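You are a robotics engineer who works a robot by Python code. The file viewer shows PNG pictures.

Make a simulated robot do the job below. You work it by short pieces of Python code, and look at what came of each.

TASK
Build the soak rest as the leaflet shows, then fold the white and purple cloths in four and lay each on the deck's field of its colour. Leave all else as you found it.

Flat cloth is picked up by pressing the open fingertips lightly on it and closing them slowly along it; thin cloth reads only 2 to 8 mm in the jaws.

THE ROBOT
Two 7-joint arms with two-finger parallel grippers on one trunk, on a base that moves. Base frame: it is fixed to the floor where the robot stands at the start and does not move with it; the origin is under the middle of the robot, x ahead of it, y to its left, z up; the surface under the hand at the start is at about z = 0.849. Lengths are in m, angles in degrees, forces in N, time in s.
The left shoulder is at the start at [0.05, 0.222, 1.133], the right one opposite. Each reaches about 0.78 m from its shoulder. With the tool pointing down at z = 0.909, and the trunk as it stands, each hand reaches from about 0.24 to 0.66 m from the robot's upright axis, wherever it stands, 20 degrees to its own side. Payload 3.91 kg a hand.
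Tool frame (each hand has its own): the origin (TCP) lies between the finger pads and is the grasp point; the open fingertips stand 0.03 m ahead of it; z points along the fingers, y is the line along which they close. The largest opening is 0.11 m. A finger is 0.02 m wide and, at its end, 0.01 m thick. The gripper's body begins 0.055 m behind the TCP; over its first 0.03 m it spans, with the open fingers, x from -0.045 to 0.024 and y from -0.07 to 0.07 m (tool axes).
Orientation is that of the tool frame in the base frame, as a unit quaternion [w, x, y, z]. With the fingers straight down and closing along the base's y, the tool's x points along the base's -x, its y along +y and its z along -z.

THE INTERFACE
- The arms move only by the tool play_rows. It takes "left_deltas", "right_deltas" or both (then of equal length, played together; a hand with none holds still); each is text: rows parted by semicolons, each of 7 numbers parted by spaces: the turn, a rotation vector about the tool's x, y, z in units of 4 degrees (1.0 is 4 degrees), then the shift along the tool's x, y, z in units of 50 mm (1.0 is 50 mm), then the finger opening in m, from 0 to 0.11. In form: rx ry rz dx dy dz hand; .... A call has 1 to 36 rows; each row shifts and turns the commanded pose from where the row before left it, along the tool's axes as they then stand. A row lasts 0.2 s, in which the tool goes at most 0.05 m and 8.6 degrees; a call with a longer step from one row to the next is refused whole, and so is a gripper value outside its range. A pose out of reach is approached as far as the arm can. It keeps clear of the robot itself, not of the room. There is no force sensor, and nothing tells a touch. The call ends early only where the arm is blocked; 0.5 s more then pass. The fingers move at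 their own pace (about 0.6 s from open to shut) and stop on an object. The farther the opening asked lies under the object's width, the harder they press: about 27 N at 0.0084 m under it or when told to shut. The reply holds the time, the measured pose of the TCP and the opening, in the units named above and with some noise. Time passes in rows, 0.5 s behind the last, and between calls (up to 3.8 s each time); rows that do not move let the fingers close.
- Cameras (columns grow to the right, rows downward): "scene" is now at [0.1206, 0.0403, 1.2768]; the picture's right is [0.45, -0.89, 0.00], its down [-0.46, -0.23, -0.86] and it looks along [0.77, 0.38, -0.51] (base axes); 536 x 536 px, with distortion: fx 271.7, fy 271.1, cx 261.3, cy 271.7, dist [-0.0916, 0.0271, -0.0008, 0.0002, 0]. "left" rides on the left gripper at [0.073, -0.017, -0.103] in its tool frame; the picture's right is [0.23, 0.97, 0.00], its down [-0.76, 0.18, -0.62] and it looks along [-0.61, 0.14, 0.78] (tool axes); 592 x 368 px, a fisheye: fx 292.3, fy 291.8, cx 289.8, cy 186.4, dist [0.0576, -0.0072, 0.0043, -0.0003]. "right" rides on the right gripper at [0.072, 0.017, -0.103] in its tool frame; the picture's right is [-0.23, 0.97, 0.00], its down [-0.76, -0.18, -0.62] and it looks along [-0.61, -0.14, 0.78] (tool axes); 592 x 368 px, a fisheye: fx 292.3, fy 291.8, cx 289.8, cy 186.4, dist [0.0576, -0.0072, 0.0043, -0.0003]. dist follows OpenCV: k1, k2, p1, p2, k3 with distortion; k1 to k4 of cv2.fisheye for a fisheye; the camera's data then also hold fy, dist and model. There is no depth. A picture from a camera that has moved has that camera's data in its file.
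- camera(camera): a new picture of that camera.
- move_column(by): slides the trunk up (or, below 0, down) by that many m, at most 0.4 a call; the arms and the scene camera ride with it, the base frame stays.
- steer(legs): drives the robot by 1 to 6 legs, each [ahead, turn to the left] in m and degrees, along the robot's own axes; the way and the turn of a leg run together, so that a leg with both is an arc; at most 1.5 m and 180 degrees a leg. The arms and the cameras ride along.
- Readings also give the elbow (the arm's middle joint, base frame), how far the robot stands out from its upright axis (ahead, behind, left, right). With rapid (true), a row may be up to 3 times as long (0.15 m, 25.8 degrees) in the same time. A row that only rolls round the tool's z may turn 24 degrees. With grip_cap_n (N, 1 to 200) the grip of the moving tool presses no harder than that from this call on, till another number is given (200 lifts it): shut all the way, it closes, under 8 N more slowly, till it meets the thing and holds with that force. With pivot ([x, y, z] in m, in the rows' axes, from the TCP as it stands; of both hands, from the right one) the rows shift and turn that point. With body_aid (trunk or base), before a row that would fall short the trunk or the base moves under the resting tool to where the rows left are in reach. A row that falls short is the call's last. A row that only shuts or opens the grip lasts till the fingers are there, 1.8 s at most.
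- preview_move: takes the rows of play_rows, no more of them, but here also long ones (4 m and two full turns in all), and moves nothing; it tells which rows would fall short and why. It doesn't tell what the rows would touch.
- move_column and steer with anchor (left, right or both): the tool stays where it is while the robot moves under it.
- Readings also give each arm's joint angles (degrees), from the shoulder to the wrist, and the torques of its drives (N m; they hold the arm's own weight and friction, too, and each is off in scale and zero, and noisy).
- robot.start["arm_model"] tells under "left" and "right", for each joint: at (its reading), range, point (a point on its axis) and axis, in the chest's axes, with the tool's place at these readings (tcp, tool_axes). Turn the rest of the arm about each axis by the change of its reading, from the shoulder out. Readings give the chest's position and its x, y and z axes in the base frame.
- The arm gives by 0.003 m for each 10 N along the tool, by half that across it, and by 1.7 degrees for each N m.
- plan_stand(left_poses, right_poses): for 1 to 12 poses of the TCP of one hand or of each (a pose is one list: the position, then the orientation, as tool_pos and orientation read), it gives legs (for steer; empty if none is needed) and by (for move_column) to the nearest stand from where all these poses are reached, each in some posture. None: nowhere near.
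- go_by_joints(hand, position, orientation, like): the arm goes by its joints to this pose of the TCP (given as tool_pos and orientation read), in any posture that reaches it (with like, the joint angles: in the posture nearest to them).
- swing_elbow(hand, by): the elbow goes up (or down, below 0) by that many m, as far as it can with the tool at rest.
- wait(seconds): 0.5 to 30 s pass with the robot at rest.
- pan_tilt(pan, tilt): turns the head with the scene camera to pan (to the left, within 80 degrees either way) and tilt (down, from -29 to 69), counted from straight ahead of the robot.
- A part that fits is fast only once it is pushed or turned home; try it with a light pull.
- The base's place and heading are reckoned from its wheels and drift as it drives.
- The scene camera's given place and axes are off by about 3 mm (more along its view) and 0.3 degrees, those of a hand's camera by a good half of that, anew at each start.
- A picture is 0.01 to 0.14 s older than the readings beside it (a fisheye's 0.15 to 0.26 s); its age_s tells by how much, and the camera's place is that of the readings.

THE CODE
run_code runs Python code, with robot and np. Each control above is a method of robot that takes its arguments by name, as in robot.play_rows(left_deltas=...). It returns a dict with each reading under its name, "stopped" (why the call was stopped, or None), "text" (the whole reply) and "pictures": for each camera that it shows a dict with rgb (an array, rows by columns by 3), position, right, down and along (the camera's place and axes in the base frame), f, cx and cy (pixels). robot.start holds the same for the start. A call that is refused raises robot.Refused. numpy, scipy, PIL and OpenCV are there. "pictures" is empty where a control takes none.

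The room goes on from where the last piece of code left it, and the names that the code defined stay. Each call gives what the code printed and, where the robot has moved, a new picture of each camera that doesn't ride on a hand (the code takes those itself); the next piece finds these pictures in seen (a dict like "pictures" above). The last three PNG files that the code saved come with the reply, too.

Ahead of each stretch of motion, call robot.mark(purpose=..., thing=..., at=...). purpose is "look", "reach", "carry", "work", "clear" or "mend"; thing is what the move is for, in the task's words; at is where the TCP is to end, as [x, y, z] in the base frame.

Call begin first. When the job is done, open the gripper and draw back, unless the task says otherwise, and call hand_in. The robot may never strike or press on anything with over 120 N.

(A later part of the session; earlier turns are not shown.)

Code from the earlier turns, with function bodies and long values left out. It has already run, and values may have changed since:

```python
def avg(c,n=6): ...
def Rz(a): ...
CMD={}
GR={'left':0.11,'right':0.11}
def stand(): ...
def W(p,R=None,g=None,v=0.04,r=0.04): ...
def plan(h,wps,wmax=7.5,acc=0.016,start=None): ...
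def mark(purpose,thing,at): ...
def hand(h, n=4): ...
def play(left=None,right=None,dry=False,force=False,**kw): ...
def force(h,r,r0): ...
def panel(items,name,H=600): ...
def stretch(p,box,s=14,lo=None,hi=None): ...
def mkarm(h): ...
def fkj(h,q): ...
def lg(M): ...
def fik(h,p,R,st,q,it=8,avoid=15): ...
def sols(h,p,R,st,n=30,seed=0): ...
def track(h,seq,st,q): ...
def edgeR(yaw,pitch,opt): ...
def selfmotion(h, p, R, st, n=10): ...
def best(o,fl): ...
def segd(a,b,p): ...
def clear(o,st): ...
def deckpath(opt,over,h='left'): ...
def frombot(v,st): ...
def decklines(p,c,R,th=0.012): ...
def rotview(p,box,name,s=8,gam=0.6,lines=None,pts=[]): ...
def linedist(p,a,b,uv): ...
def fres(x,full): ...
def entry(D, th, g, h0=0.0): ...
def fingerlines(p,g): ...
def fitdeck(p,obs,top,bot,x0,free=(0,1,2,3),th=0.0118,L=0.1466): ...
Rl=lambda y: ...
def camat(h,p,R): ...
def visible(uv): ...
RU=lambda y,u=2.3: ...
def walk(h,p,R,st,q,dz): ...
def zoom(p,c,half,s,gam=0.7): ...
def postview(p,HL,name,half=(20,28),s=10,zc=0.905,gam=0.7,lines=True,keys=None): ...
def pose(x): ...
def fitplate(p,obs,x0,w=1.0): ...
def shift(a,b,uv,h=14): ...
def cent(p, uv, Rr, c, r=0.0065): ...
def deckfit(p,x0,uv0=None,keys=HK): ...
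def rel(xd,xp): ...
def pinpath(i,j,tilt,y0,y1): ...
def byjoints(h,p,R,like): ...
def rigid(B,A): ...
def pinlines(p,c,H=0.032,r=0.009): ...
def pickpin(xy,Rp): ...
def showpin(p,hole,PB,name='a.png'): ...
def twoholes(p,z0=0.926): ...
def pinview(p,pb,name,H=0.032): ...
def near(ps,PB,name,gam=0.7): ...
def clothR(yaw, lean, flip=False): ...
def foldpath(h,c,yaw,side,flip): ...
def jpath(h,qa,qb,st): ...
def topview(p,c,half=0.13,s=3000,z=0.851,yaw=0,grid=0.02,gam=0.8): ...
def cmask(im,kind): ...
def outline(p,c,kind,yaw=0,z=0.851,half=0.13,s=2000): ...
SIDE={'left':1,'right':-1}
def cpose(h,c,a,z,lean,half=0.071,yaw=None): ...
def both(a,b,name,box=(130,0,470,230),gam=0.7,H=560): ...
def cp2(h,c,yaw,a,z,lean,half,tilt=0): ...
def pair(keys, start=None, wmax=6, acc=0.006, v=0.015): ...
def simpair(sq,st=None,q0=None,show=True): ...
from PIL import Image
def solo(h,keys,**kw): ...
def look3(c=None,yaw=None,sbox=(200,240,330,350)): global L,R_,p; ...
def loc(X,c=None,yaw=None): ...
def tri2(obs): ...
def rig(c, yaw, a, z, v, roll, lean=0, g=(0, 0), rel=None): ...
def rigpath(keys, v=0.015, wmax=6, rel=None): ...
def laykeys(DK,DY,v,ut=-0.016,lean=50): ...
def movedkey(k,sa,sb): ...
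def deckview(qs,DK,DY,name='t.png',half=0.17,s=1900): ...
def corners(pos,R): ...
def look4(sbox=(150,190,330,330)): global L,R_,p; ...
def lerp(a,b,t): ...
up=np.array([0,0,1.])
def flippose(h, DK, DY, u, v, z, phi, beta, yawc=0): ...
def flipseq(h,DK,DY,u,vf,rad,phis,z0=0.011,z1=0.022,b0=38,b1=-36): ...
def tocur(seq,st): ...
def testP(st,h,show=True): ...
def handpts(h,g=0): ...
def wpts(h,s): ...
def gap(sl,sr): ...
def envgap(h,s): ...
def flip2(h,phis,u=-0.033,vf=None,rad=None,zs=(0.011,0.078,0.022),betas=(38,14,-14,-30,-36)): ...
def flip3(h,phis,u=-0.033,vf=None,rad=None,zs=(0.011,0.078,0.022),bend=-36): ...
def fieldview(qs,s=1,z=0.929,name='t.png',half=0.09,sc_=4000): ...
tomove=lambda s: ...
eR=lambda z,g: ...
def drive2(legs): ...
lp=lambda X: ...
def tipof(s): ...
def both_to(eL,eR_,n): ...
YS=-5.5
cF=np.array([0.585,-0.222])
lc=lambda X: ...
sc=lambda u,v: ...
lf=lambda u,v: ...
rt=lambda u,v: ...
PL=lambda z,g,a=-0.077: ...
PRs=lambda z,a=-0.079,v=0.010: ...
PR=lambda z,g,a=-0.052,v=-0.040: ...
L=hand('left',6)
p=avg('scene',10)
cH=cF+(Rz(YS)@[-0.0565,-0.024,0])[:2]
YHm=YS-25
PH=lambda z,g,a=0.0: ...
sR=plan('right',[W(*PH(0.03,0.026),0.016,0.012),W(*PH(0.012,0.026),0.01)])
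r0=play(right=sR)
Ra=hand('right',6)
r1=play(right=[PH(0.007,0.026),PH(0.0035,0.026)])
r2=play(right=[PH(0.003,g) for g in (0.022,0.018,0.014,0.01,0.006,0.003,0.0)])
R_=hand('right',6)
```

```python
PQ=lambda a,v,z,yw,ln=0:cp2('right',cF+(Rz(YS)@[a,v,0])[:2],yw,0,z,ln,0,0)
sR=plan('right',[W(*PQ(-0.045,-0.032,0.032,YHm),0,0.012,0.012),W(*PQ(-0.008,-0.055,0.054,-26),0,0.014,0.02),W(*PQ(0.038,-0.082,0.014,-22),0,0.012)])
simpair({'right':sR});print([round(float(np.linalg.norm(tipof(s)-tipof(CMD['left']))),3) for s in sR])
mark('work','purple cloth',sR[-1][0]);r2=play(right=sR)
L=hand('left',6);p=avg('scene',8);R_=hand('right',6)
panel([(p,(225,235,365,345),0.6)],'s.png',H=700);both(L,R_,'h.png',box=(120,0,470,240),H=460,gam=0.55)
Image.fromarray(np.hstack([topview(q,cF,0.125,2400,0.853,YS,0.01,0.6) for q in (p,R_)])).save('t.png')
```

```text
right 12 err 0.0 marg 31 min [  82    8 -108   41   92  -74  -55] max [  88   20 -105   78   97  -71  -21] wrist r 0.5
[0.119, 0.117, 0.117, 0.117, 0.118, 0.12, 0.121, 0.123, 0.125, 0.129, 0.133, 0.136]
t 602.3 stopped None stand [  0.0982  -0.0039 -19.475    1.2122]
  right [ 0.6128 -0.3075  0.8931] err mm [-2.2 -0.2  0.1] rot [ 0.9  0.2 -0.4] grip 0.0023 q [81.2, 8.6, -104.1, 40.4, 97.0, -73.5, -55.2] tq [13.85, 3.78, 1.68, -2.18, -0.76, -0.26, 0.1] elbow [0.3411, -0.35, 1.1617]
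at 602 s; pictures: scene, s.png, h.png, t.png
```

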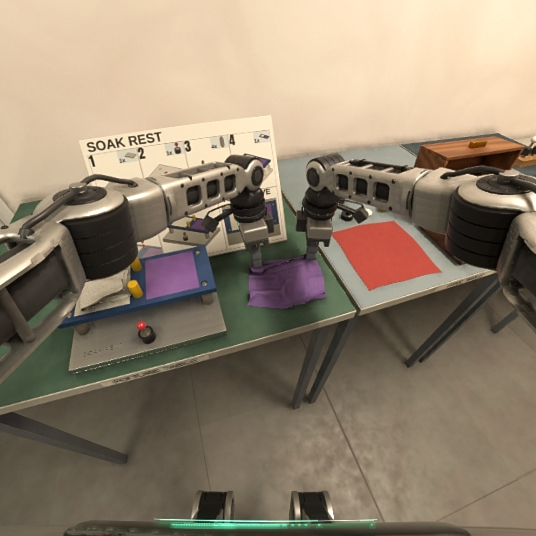

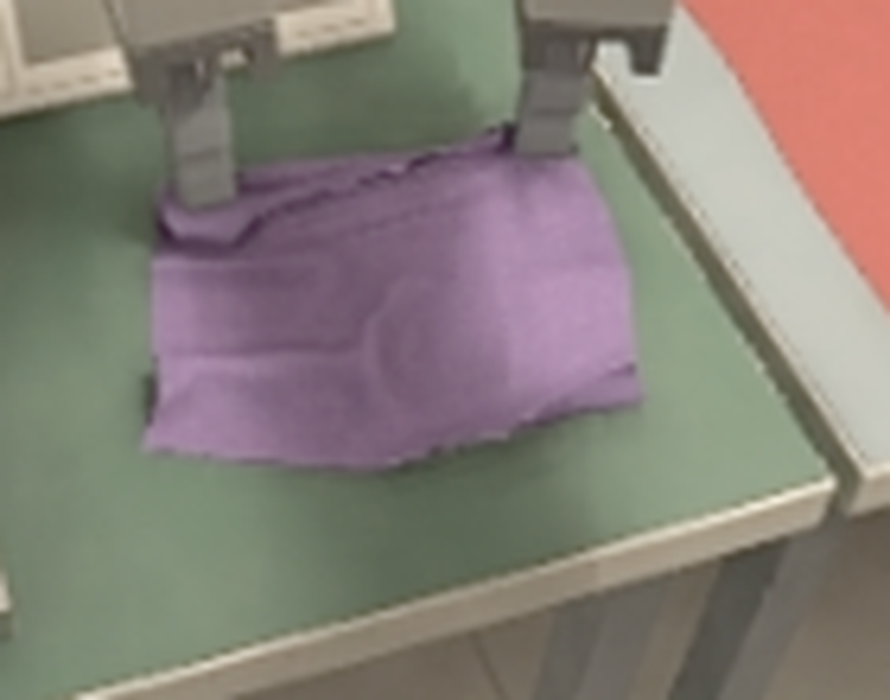

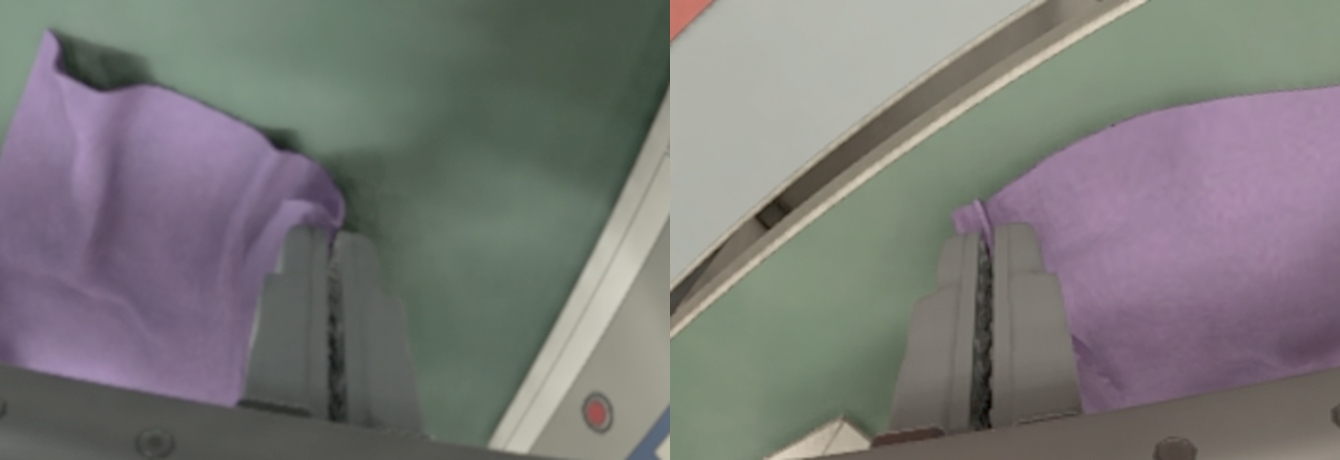

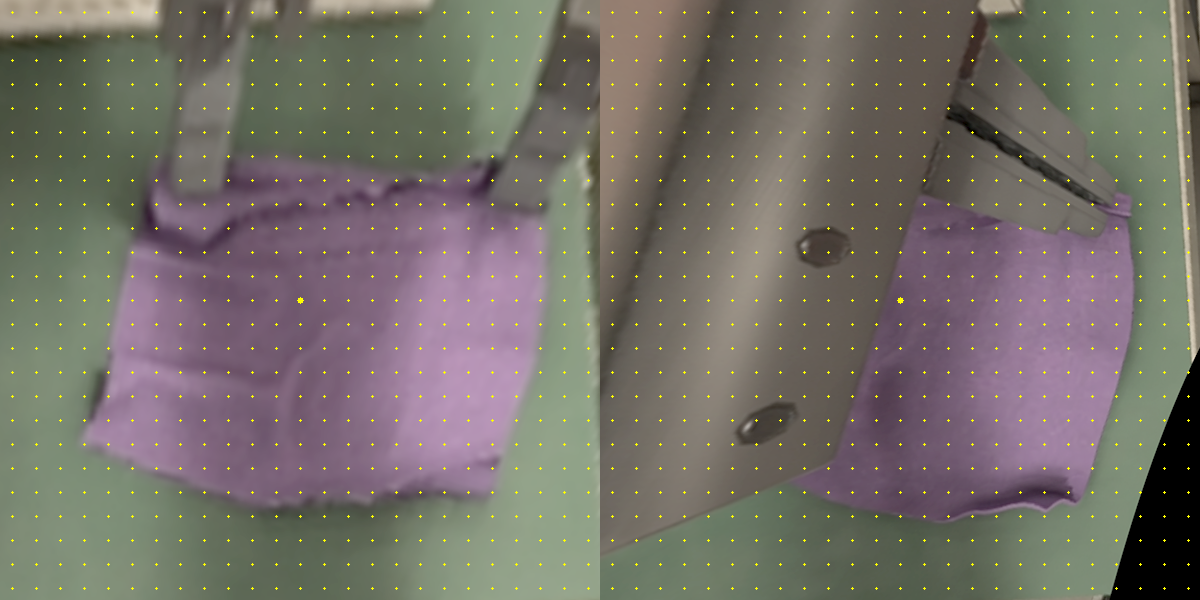

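```python
P0,R0=CMD['left']
pre=[(P0,R0,0.01),(P0+up*0.003,R0,0.02)]
eL=cp2('left',cF,YS,0.02,0.06,8,0.06,4)
sL=pre+plan('left',[W(P0+up*0.025,R0,0.024,0.012,0.01),W(*eL,0.024,0.014)],start=pre[-1])
sR=plan('right',[W(*PQ(0.042,-0.080,0.012,-20,4),0,0.004)])
mark('clear','purple cloth',eL[0]);r0=play(left=sL,right=sR)
L=hand('left',8);p=avg('scene',8);R_=hand('right',6)
panel([(p,(225,235,365,345),0.6)],'s.png',H=700);both(L,R_,'h.png',box=(120,0,470,240),H=460,gam=0.55)
Image.fromarray(np.hstack([topview(q,cF,0.125,2400,0.853,YS,0.01,0.6) for q in (L,p)])).save('t.png')
```

```text
t 604.2 stopped None stand [  0.0984  -0.0032 -19.475    1.2135]
  left [ 0.6078 -0.1641  0.9367] err mm [ 1.1 -2.4 -1.9] rot [ 0.1 -0.5  0.1] grip 0.0238 q [86.4, 10.3, -102.2, 69.9, 83.6, -70.9, -14.3] tq [10.83, -0.74, 7.99, -0.19, -0.03, 0.02, -0.07] elbow [0.5086, 0.1214, 1.192]
  right [ 0.616  -0.3078  0.8898] err mm [-1.2 -2.9 -1.1] rot [ 0.3 -0.1 -0.7] grip 0.0023 q [81.8, 11.1, -105.3, 47.0, 93.4, -68.8, -52.0] tq [13.22, -0.34, 2.84, -0.4, -0.03, 0.05, 0.05] elbow [0.3329, -0.362, 1.1657]
at 604 s; pictures: scene, s.png, h.png, t.png
```

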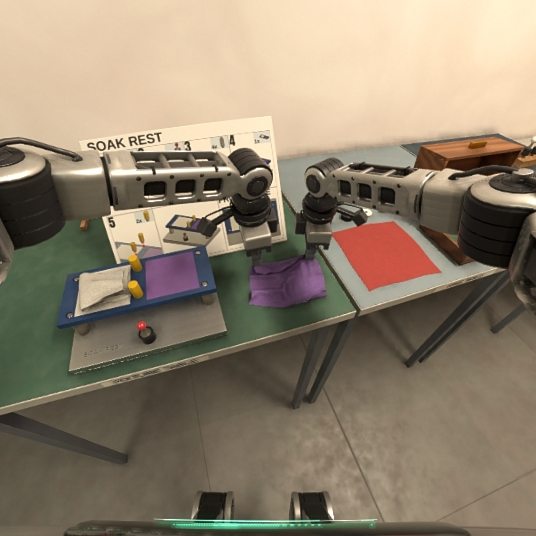

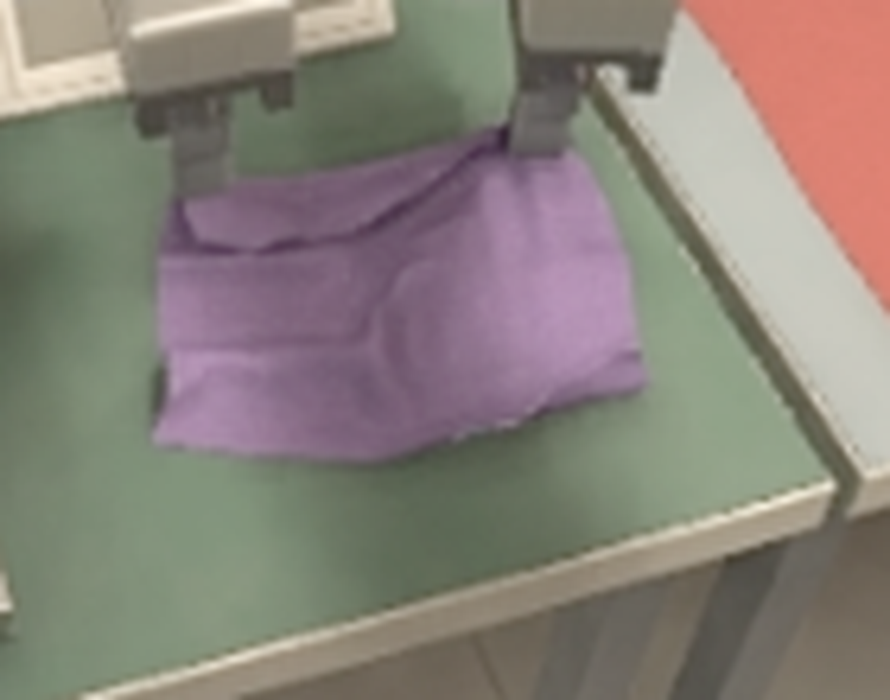

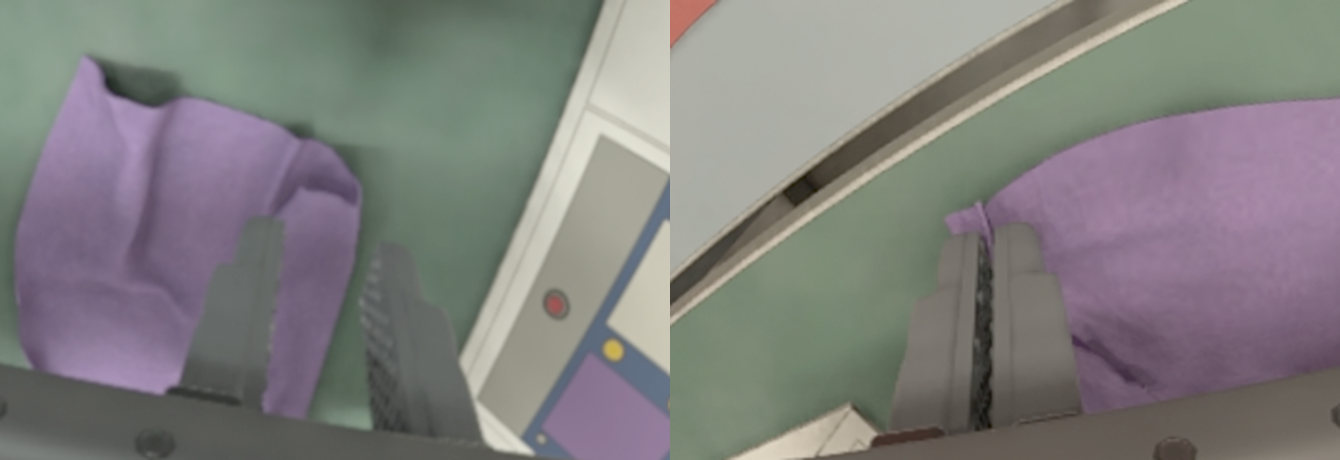

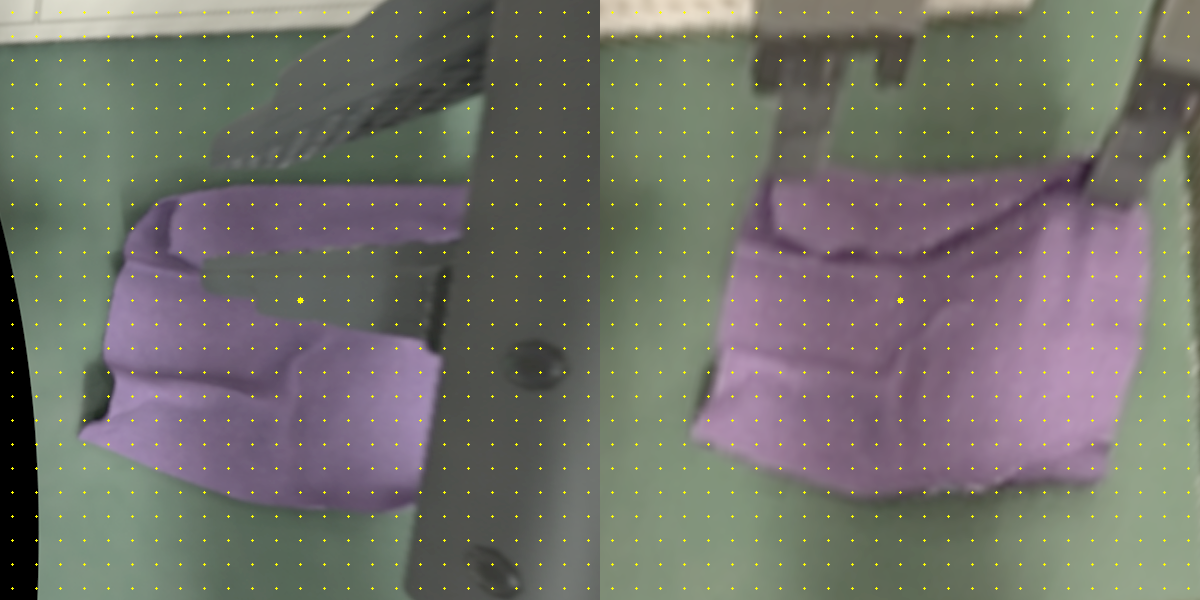

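```python
L=hand('left',10);p=avg('scene',14)
panel([(L,(240,55,330,140),0.5),(p,(240,252,300,292),0.5)],'h.png',H=600)
```

```text
at 604 s; pictures: h.png
```

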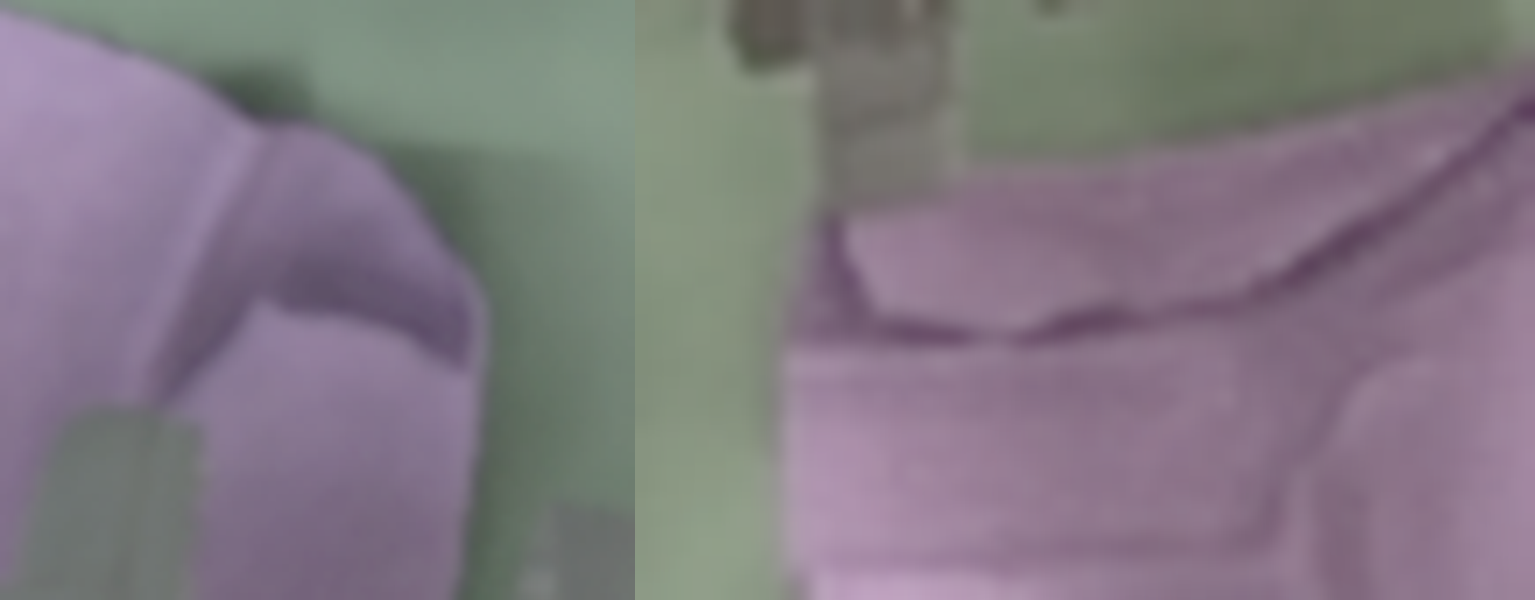

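```python
sc=lambda u,v:(p,240+(u-635)/15-.5,252+v/15-.5);lf=lambda u,v:(L,240+u/7.06-.5,55+v/7.06-.5)
for nm,ob in dict(corner=[sc(882,315),lf(262,300)],top=[sc(842,225),lf(462,372)],edge2=[sc(1015,335),lf(165,405)],crease=[sc(785,350),lf(255,125)]).items():
    X,e=tri2(ob);print(nm,lc(X),e)
```

```text
corner [0.0201 0.0553 0.0106] [array([-0.9,  0.9]), array([0.9, 4.2])]
top [0.0386 0.0555 0.0145] [array([-0.1,  0.1]), array([0.1, 0.4])]
edge2 [0.0152 0.0367 0.0038] [array([-1.5,  1.6]), array([1.7, 6.8])]
crease [0.0157 0.0723 0.0118] [array([-1.2,  0.9]), array([0.7, 5.4])]
at 604 s; pictures: none, as the robot has not moved
```

```python
PLh=lambda z,g,a=0.021,v=0.047,ln=-5:cp2('left',cF+(Rz(YS)@[a,v,0])[:2],YS-3,0,z,ln,0,0)+(g,)
sL=plan('left',[W(*PLh(0.035,0.022),0.014,0.01),W(*PLh(0.018,0.022),0.01)]);simpair({'left':sL})
mark('reach','purple cloth',PLh(0.004,0)[0]);r0=play(left=sL)
La=hand('left',6)
r1=play(left=[PLh(0.011,0.022),PLh(0.006,0.022),PLh(0.004,0.022)]);print(np.round(force('left',r1,r0),1));Lb=hand('left',6)
r2=play(left=[PLh(0.0035,g) for g in (0.018,0.014,0.01,0.006,0.003,0.0)]);print(np.round(force('left',r2,r0),1))
L=hand('left',6);panel([(q,(210,50,380,200),0.55) for q in (La,Lb,L)],'h.png',H=440)
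```

```text
left 5 err 0.0 marg 20 min [  79   -3 -101   38   88  -80  -37] max [ 85   8 -99  64  95 -73 -20] wrist r 0.52
t 605.8 stopped None stand [  0.0984  -0.0031 -19.475    1.2135]
  left [ 0.6141 -0.1812  0.8947] err mm [ 1.1 -3.6 -2.2] rot [ 0.2 -0.4 -0.2] grip 0.0232 q [78.7, -4.5, -98.6, 36.5, 93.0, -79.4, -38.1] tq [11.1, -1.48, 4.94, -0.17, 0.13, -0.11, -0.05] elbow [0.4777, 0.0512, 1.1527]
t 606.5 stopped None stand [  0.0979  -0.003  -19.4696   1.2136]
  left [ 0.6138 -0.18    0.8839] err mm [ 0.8 -2.4  1. ] rot [ 0.2 -0.4 -0. ] grip 0.0231 q [77.3, -5.2, -98.6, 34.7, 92.3, -78.4, -38.9] tq [9.37, -0.68, 3.39, 0.38, -0.1, 0.14, 0.02] elbow [0.4759, 0.049, 1.1439]
[ 0.2  0.9 -3.9]
t 608.8 stopped None stand [  0.0981  -0.0031 -19.475    1.2135]
  left [ 0.6156 -0.1811  0.8822] err mm [ 2.6 -3.5 -0.2] rot [ 0.  -0.8 -0.4] grip 0.0026 q [77.2, -5.4, -98.5, 34.2, 92.1, -78.3, -39.4] tq [9.28, -1.39, 3.58, 0.19, 0.2, -0.2, -0.05] elbow [0.4759, 0.049, 1.1439]
[-1.   0.9 -3.3]
at 609 s; pictures: scene, h.png
```

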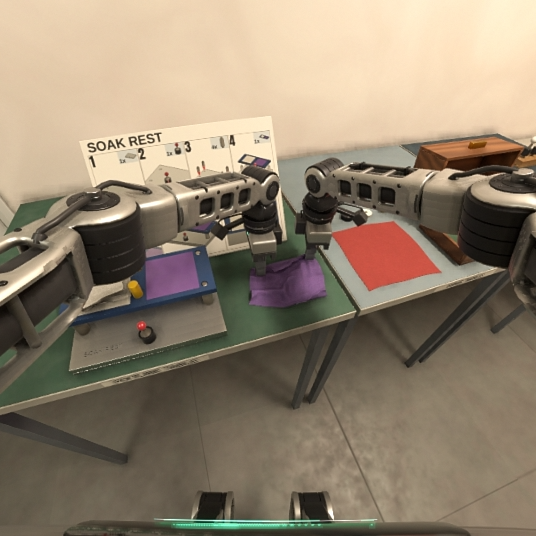

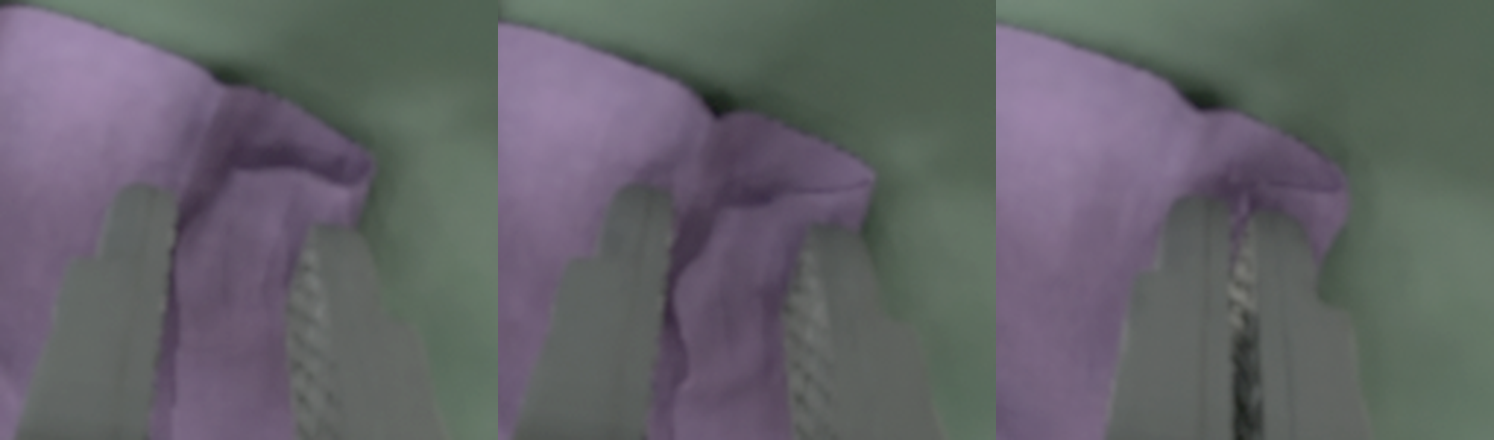

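```python
sL=plan('left',[W(*PLh(0.022,0,0.028,0.047,2),0.01,0.008),W(*PLh(0.026,0,0.052,0.047,12),0.012,0.01),W(*PLh(0.014,0,0.072,0.047,18),0.01)]);simpair({'left':sL})
sR=plan('right',[W(*PQ(0.05,-0.078,0.012,-16,8),0,0.004)]);simpair({'right':sR})
mark('work','purple cloth',sL[-1][0]);r0=play(left=sL,right=sR)
L=hand('left',8);p=avg('scene',8);R_=hand('right',6)
panel([(p,(225,235,365,345),0.6)],'s.png',H=700);both(L,R_,'h.png',box=(120,0,470,240),H=460,gam=0.55)
Image.fromarray(np.hstack([topview(q,cF,0.125,2400,0.853,YS,0.01,0.6) for q in (L,p)])).save('t.png')
```

```text
left 6 err 0.0 marg 21 min [  79   -2 -107   42   75  -77  -34] max [ 82   2 -99  55  90 -64 -19] wrist r 0.52
   right 2 err 0.0 marg 34 min [  82   11 -106   48   91  -67  -53] max [  82   12 -106   50   92  -65  -53] wrist r 0.58
t 610.4 stopped None stand [  0.0981  -0.0042 -19.475    1.212 ]
  left [ 0.6532 -0.1826  0.8907] err mm [ 1.2 -1.9 -0.8] rot [ 0.1 -0.1 -0.3] grip 0.0026 q [82.2, 1.3, -108.1, 54.0, 76.2, -63.8, -19.0] tq [11.51, -1.03, 6.04, -0.76, -0.41, 0.06, -0.05] elbow [0.4921, 0.0756, 1.1647]
  right [ 0.6213 -0.3054  0.8903] err mm [-2.  -2.1 -0.4] rot [ 0.5  0.2 -0.6] grip 0.0023 q [82.5, 12.6, -105.8, 51.2, 90.5, -65.4, -52.4] tq [12.96, -1.13, 3.4, -0.79, -0.05, 0.08, 0.02] elbow [0.3303, -0.3695, 1.1666]
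at 610 s; pictures: scene, s.png, h.png, t.png
```

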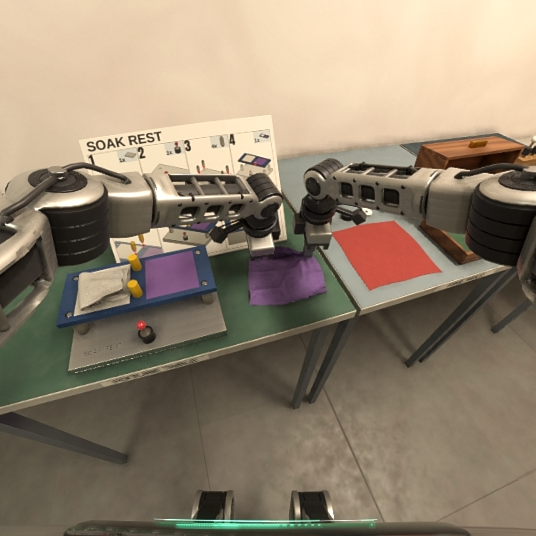

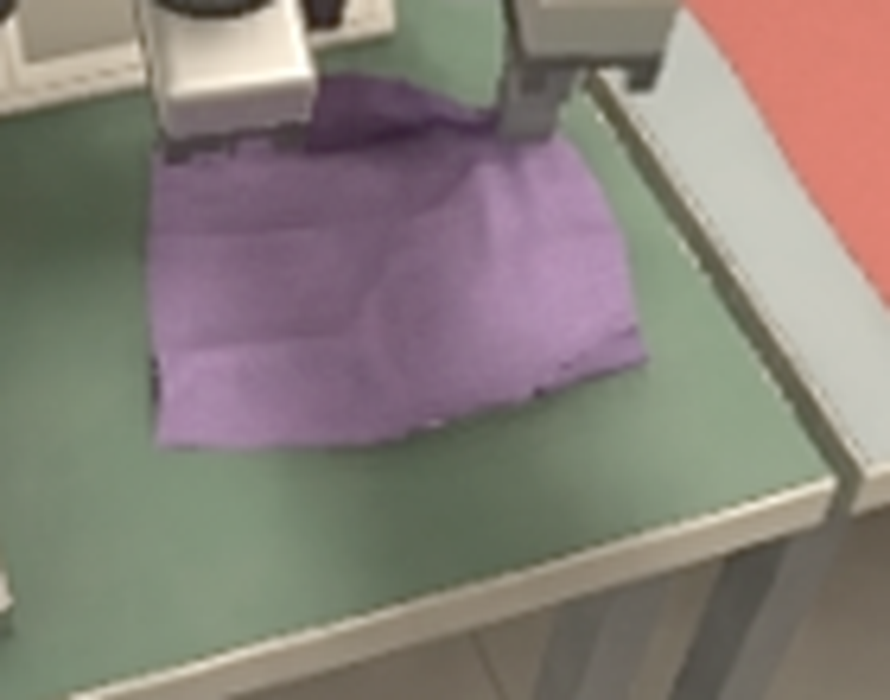

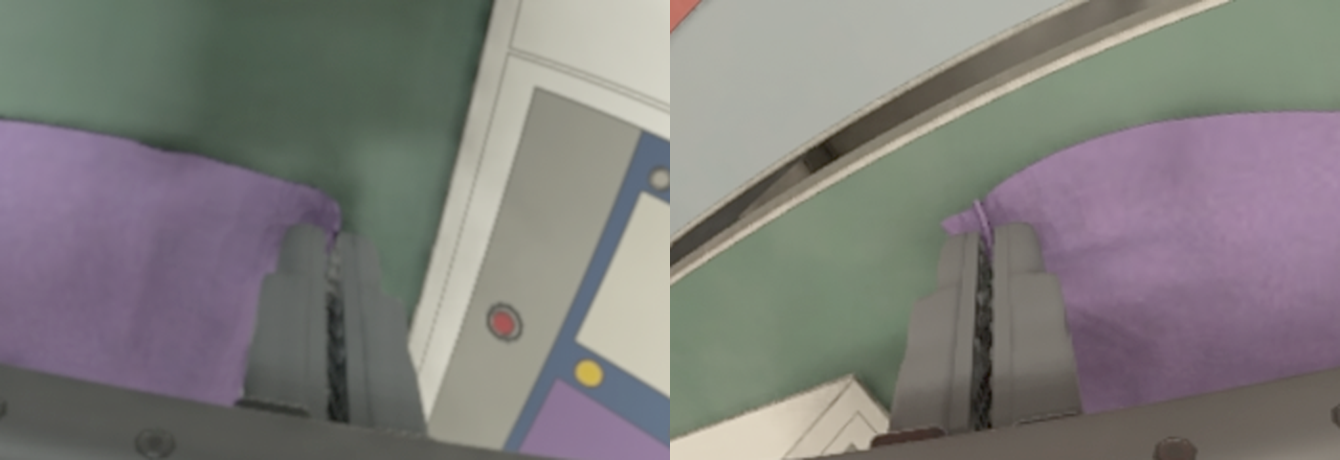

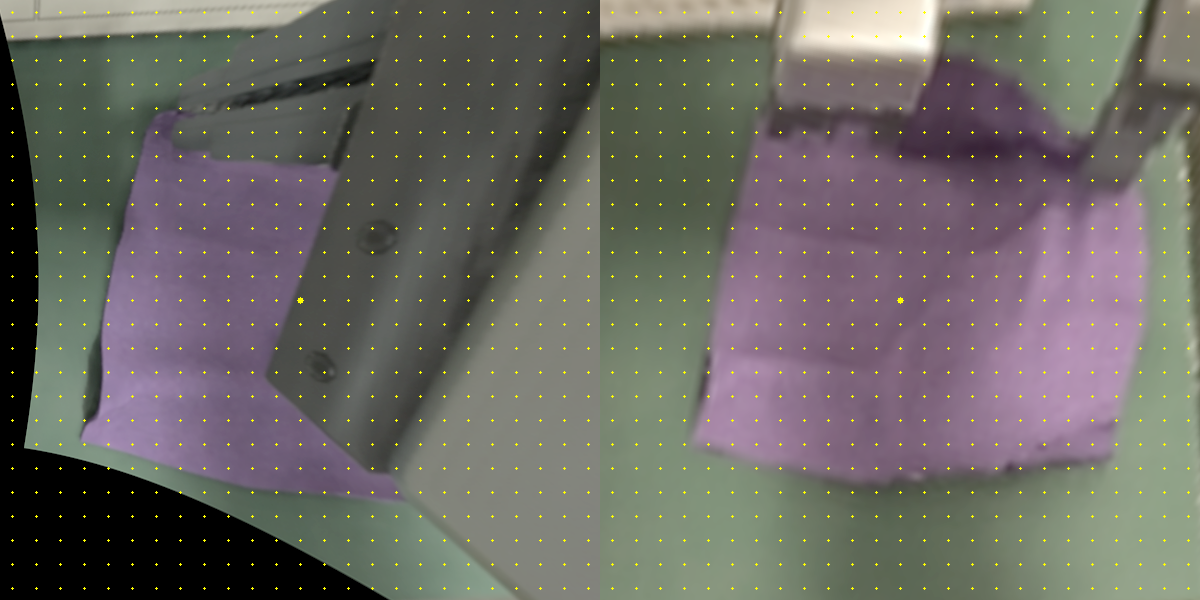

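```python
sL=[PLh(0.012,0.008,0.073,0.047,18),PLh(0.010,0.012,0.078,0.047,18),PLh(0.009,0.012,0.083,0.047,18)]
sR=[PQ(0.052,-0.078,0.010,-16,8)+(0.008,),PQ(0.061,-0.079,0.008,-16,10)+(0.014,),PQ(0.070,-0.08,0.008,-16,12)+(0.014,)]
cV=cF+(Rz(YS)@[0.005,-0.008,0])[:2];kv=(*cV,-13,0,0.075,0,0.078,4,0.03)
for h,s in (('left',sL),('right',sR)):
    e=cp2(h,kv[:2],*kv[2:8]);s+=plan(h,[W(s[-1][0]+up*0.045,s[-1][1],0.016,0.016,0.012),W(*e,0.03,0.02)],start=s[-1])
n=max(len(sL),len(sR));sL+=[sL[-1]]*(n-len(sL));sR+=[sR[-1]]*(n-len(sR));simpair({'left':sL,'right':sR})
mark('clear','purple cloth',sL[-1][0]);r0=play(left=sL,right=sR);k0=kv
L=hand('left',8);p=avg('scene',8);R_=hand('right',6)
panel([(p,(225,225,365,335),0.6)],'s.png',H=700);both(L,R_,'h.png',box=(120,0,470,240),H=460,gam=0.55)
Image.fromarray(np.hstack([topview(q,cF,0.125,1900,0.852,YS,0.01,0.6) for q in (L,p,R_)])).save('t.png')
```

```text
left 11 err 0.0 marg 23 min [  81    0 -108   50   76  -77  -30] max [ 87  11 -99  65  93 -63 -19] wrist r 0.52
   right 11 err 0.0 marg 33 min [  81   10 -106   47   89  -75  -54] max [  89   23 -103   67   98  -62  -52] wrist r 0.57
   forearm gap 0.123
t 613.4 stopped None stand [  0.0974  -0.0037 -19.475    1.2126]
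  left [ 0.6067 -0.1552  0.9529] err mm [-0.5 -2.8 -1. ] rot [ 0.2 -0.3 -0.1] grip 0.0299 q [87.0, 10.4, -99.6, 64.4, 93.3, -76.3, -29.9] tq [10.83, -0.53, 7.42, -0.01, 0.03, 0.09, -0.06] elbow [0.5074, 0.1249, 1.1935]
  right [ 0.5677 -0.3092  0.9534] err mm [-3.5 -0.7 -0.5] rot [ 0.1  0.3 -0.6] grip 0.0297 q [88.7, 24.0, -102.2, 67.9, 97.2, -75.4, -53.0] tq [12.09, 0.35, 3.64, -0.3, 0.05, -0.04, 0.0] elbow [0.2996, -0.422, 1.2036]
at 613 s; pictures: scene, s.png, h.png, t.png
```

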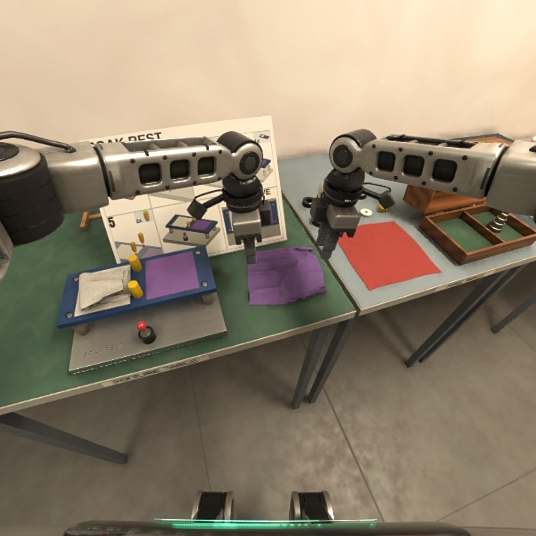

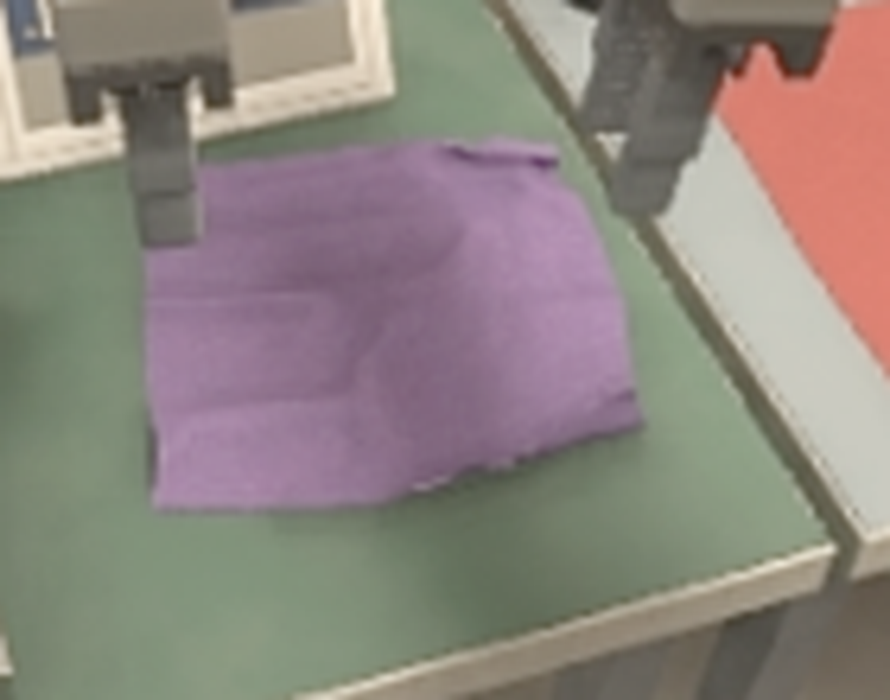

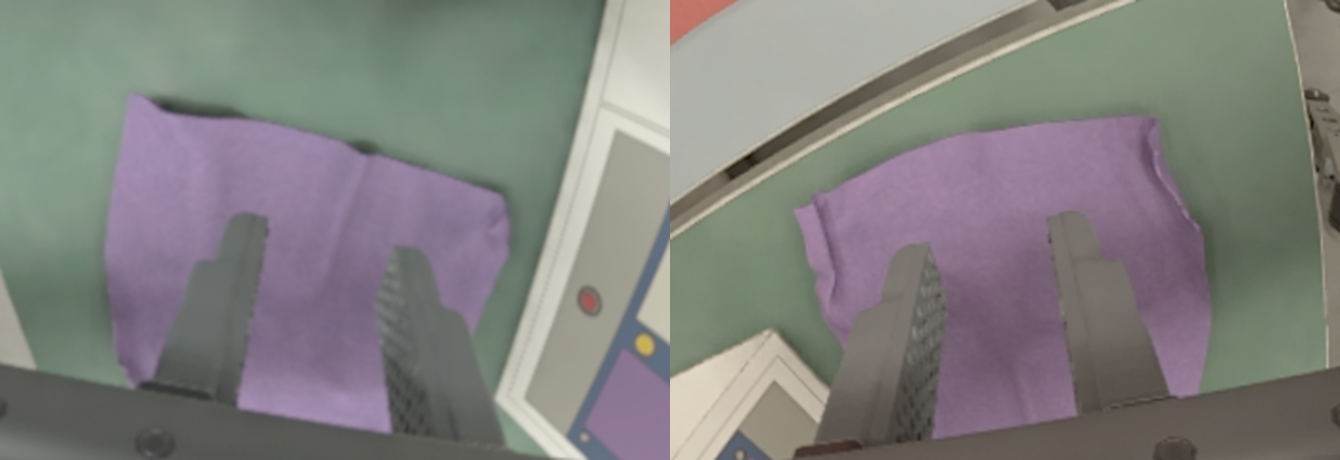

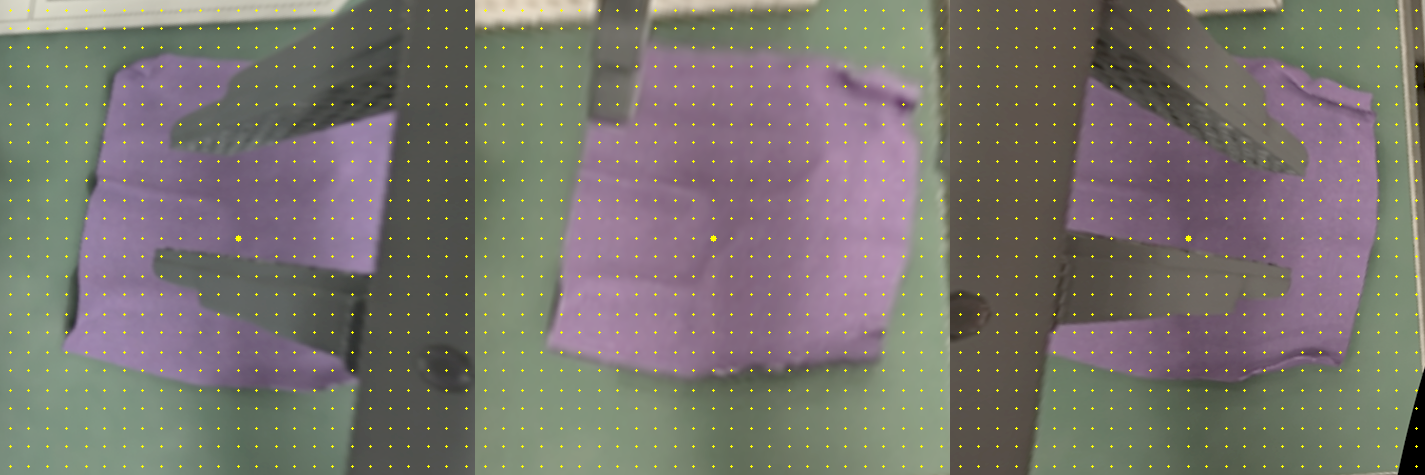

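```python
cPn=cF+(Rz(YS)@[0.0115,-0.0105,0])[:2];YP=-11.0;HP=0.0725
ks=[k0,(*cPn,YP,0,0.04,0,HP,0,0.03),(*cPn,YP,0,0.014,0,HP,0,0.03)]
sq=pair(ks,v=0.02);simpair(sq);mark('reach','purple cloth',sq['left'][-1][0])
r0=play(**sq);k0=ks[-1]
L=hand('left',8);R_=hand('right',8)
Image.fromarray(np.hstack([topview(q,cPn,0.12,2800,0.851,YP,0.01,0.6) for q in (L,R_)])).save('t.png')
both(L,R_,'h.png',box=(110,20,480,240),H=420,gam=0.55)
```

```text
left 6 err 0.0 marg 27 min [  81    4 -103   53   91  -77  -31] max [  87   10 -100   63   93  -74  -30] wrist r 0.53
   right 6 err 0.0 marg 39 min [  83   17 -105   58   94  -76  -57] max [  88   22 -103   66   97  -72  -54] wrist r 0.57
   forearm gap 0.145
t 615.0 stopped None stand [  0.0989  -0.0037 -19.475    1.2159]
  left [ 0.6089 -0.1643  0.8907] err mm [-0.4 -1.9 -2.3] rot [-0.  -0.3 -0.2] grip 0.0299 q [80.3, 3.4, -102.0, 52.9, 89.4, -74.0, -31.1] tq [11.1, -1.14, 6.24, 0.3, -0.05, 0.05, 0.02] elbow [0.4952, 0.0888, 1.1603]
  right [ 0.5807 -0.3051  0.8912] err mm [-0.9 -0.4 -1.8] rot [ 0.3  0.2 -0.6] grip 0.0297 q [82.5, 16.7, -105.4, 57.4, 93.8, -71.5, -57.0] tq [12.95, 0.04, 3.46, -0.42, -0.05, -0.16, 0.06] elbow [0.3202, -0.3887, 1.1728]
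at 615 s; pictures: scene, t.png, h.png
```

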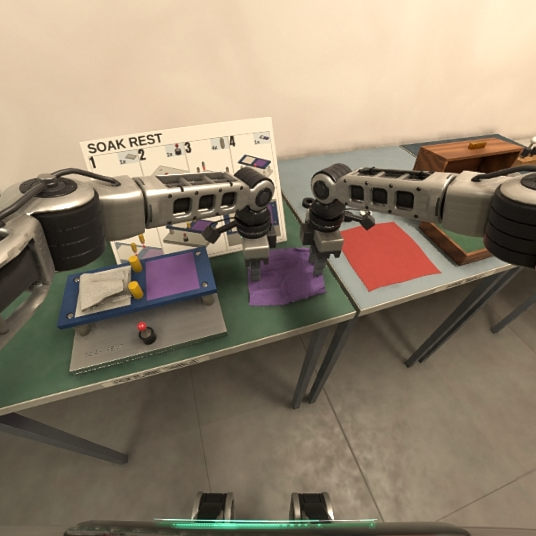

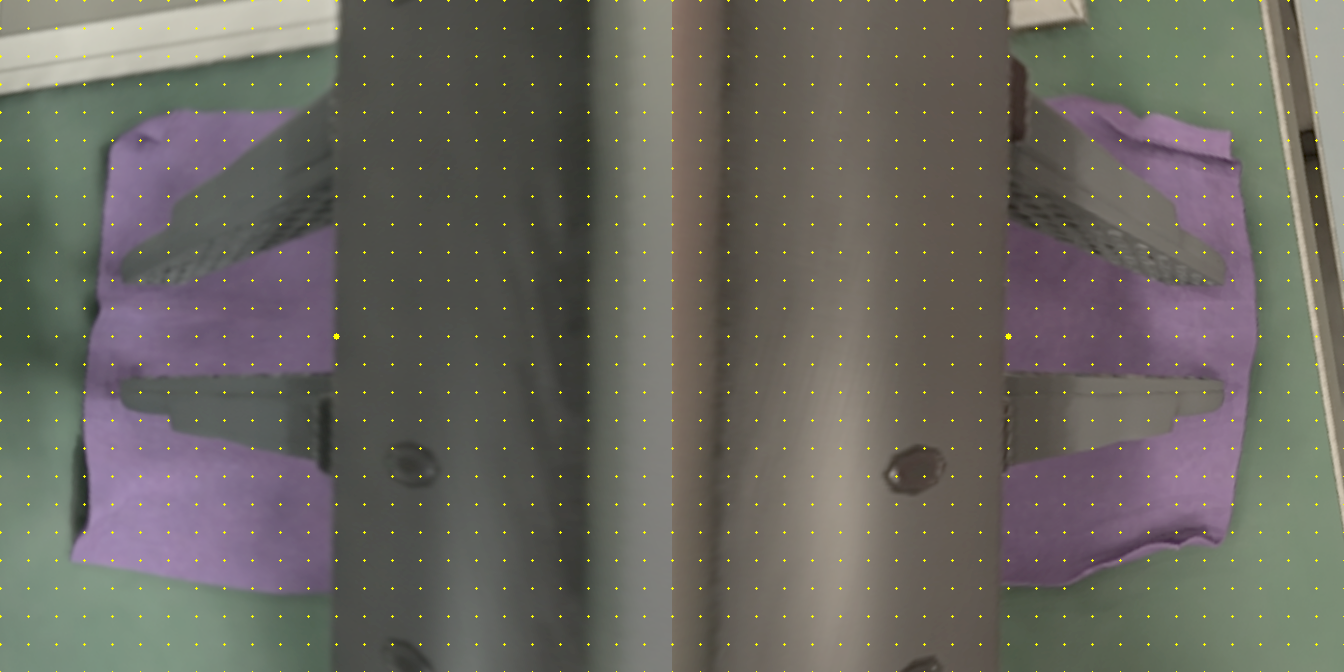

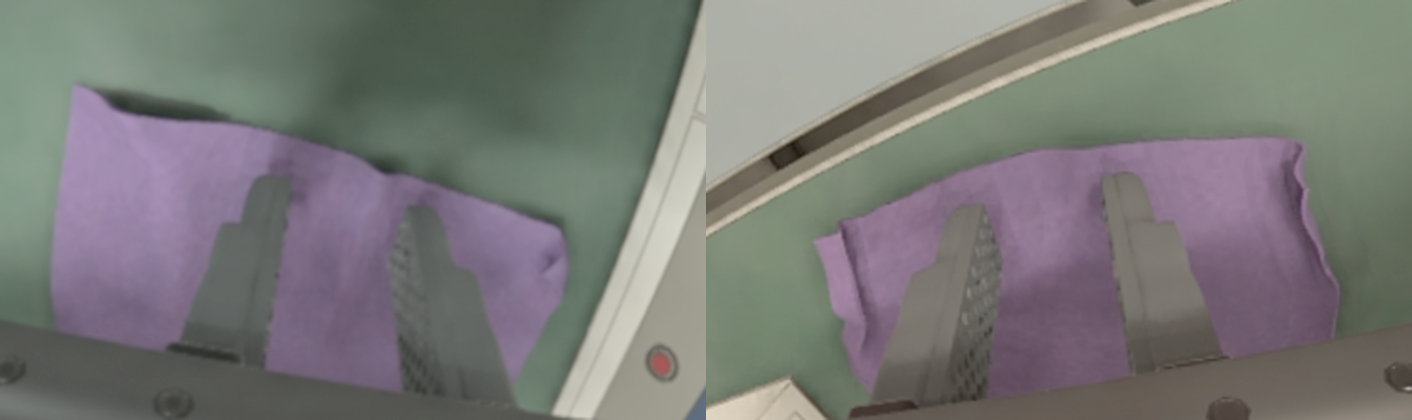

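```python
print(stand(), GR, {h:CMD[h][0] for h in SIDE})
```

```text
(0.0989, -0.0037, np.float64(-19.47499452955349), 1.2159) {'left': np.float64(0.03), 'right': np.float64(0.03)} {'left': array([ 0.6093, -0.1624,  0.893 ]), 'right': array([ 0.5816, -0.3047,  0.893 ])}
at 615 s; pictures: none, as the robot has not moved
```

```python
p=avg('scene',4);L=hand('left',3);R_=hand('right',3)
Image.fromarray(np.array(Image.fromarray(p['rgb']).resize((1072,1072),Image.LANCZOS))).save('s.png')
Image.fromarray(np.hstack([L['rgb'],R_['rgb']])).save('h.png')
```

```text
at 615 s; pictures: s.png, h.png
```

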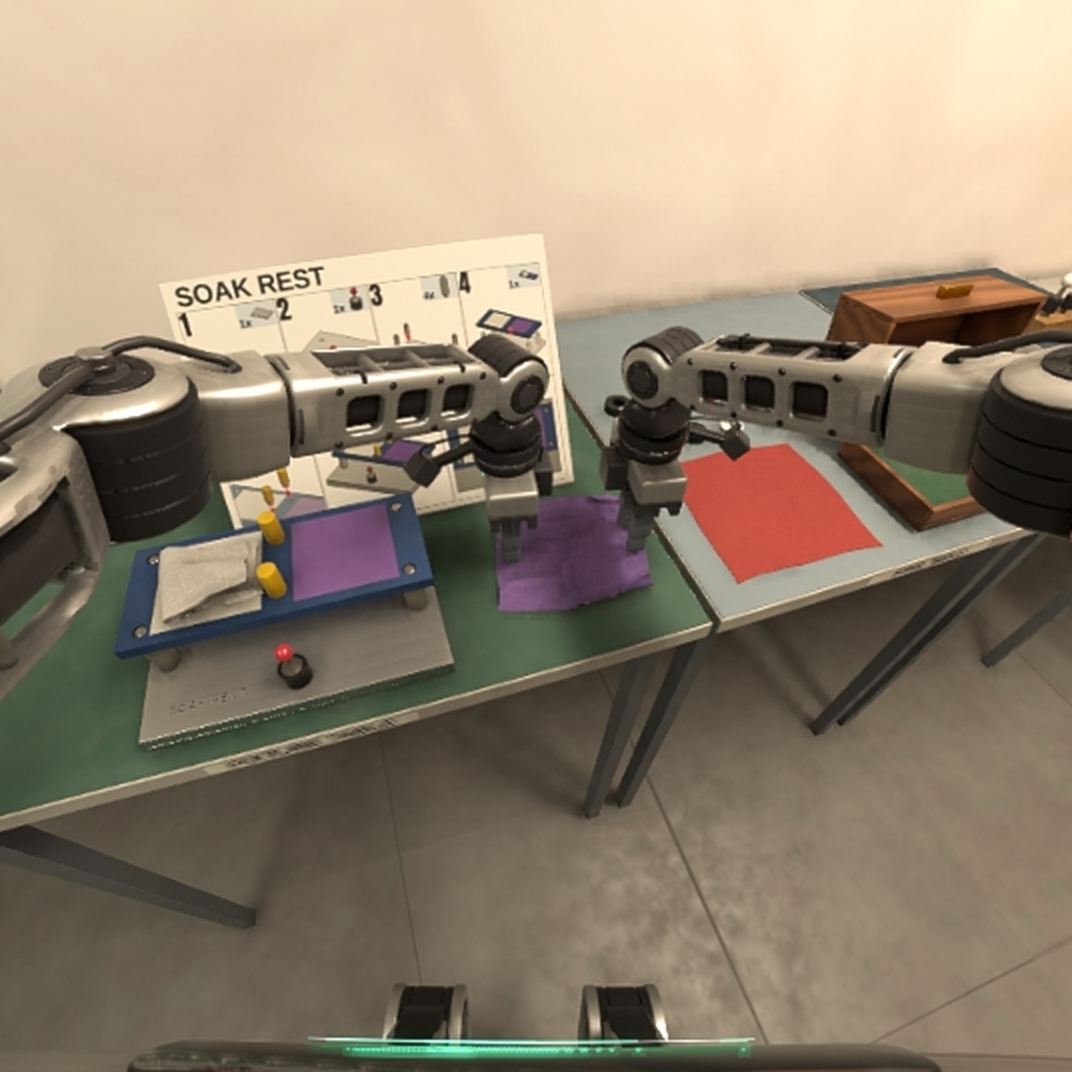

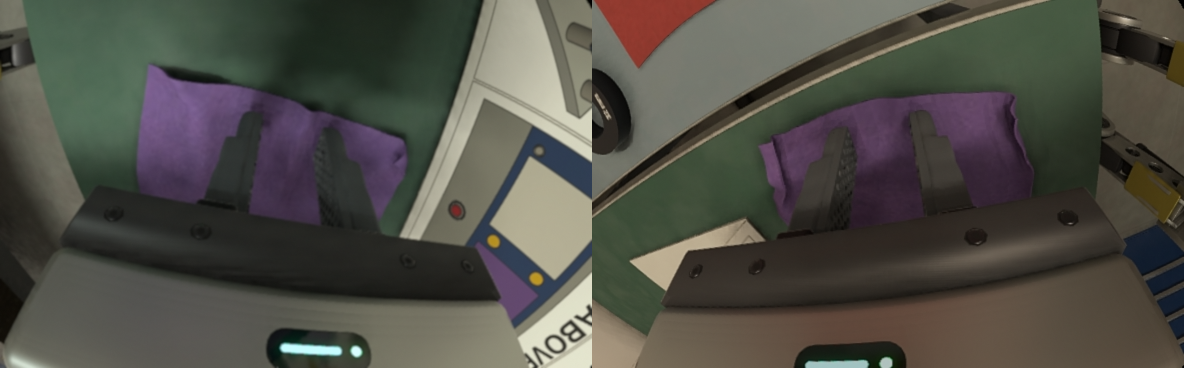

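```python
def kk(z,g): return {h:cp2(h,cPn,YP,0,z,0,HP,0)+(g,) for h in SIDE}
mark('reach','purple cloth',kk(0.001,0.03)['right'][0])
sq=[kk(z,0.03) for z in (0.008,0.004,0.0015,0.0007)]
r=play(left=[s['left'] for s in sq],right=[s['right'] for s in sq])
for h in SIDE: print(h,np.round(force(h,r,r0),1),np.round(np.array(r[h+'_tool_pos'])-CMD[h][0],4))
```

```text
t 615.9 stopped None stand [  0.0964  -0.0034 -19.475    1.2164]
  left [ 0.6102 -0.1635  0.8816] err mm [ 0.9 -1.1  1.9] rot [-0.2 -0.3 -0.2] grip 0.0299 q [78.9, 2.6, -102.0, 51.0, 88.8, -73.1, -32.0] tq [8.11, 0.03, 3.74, -0.01, -0.19, 0.13, -0.06] elbow [0.493, 0.0848, 1.1525]
  right [ 0.5787 -0.3063  0.8822] err mm [-2.9 -1.6  2.5] rot [ 0.3 -0.  -0.6] grip 0.0298 q [81.3, 16.3, -105.4, 56.4, 93.1, -70.5, -57.3] tq [9.24, -1.19, 2.2, 0.2, 0.06, -0.21, 0.07] elbow [0.3184, -0.3887, 1.1654]
left [ 1.1  1.2 -7.1] [ 0.0009 -0.0011  0.0019]
right [ 0.3  2.  -7.1] [-0.0029 -0.0016  0.0025]
at 616 s; pictures: scene
```

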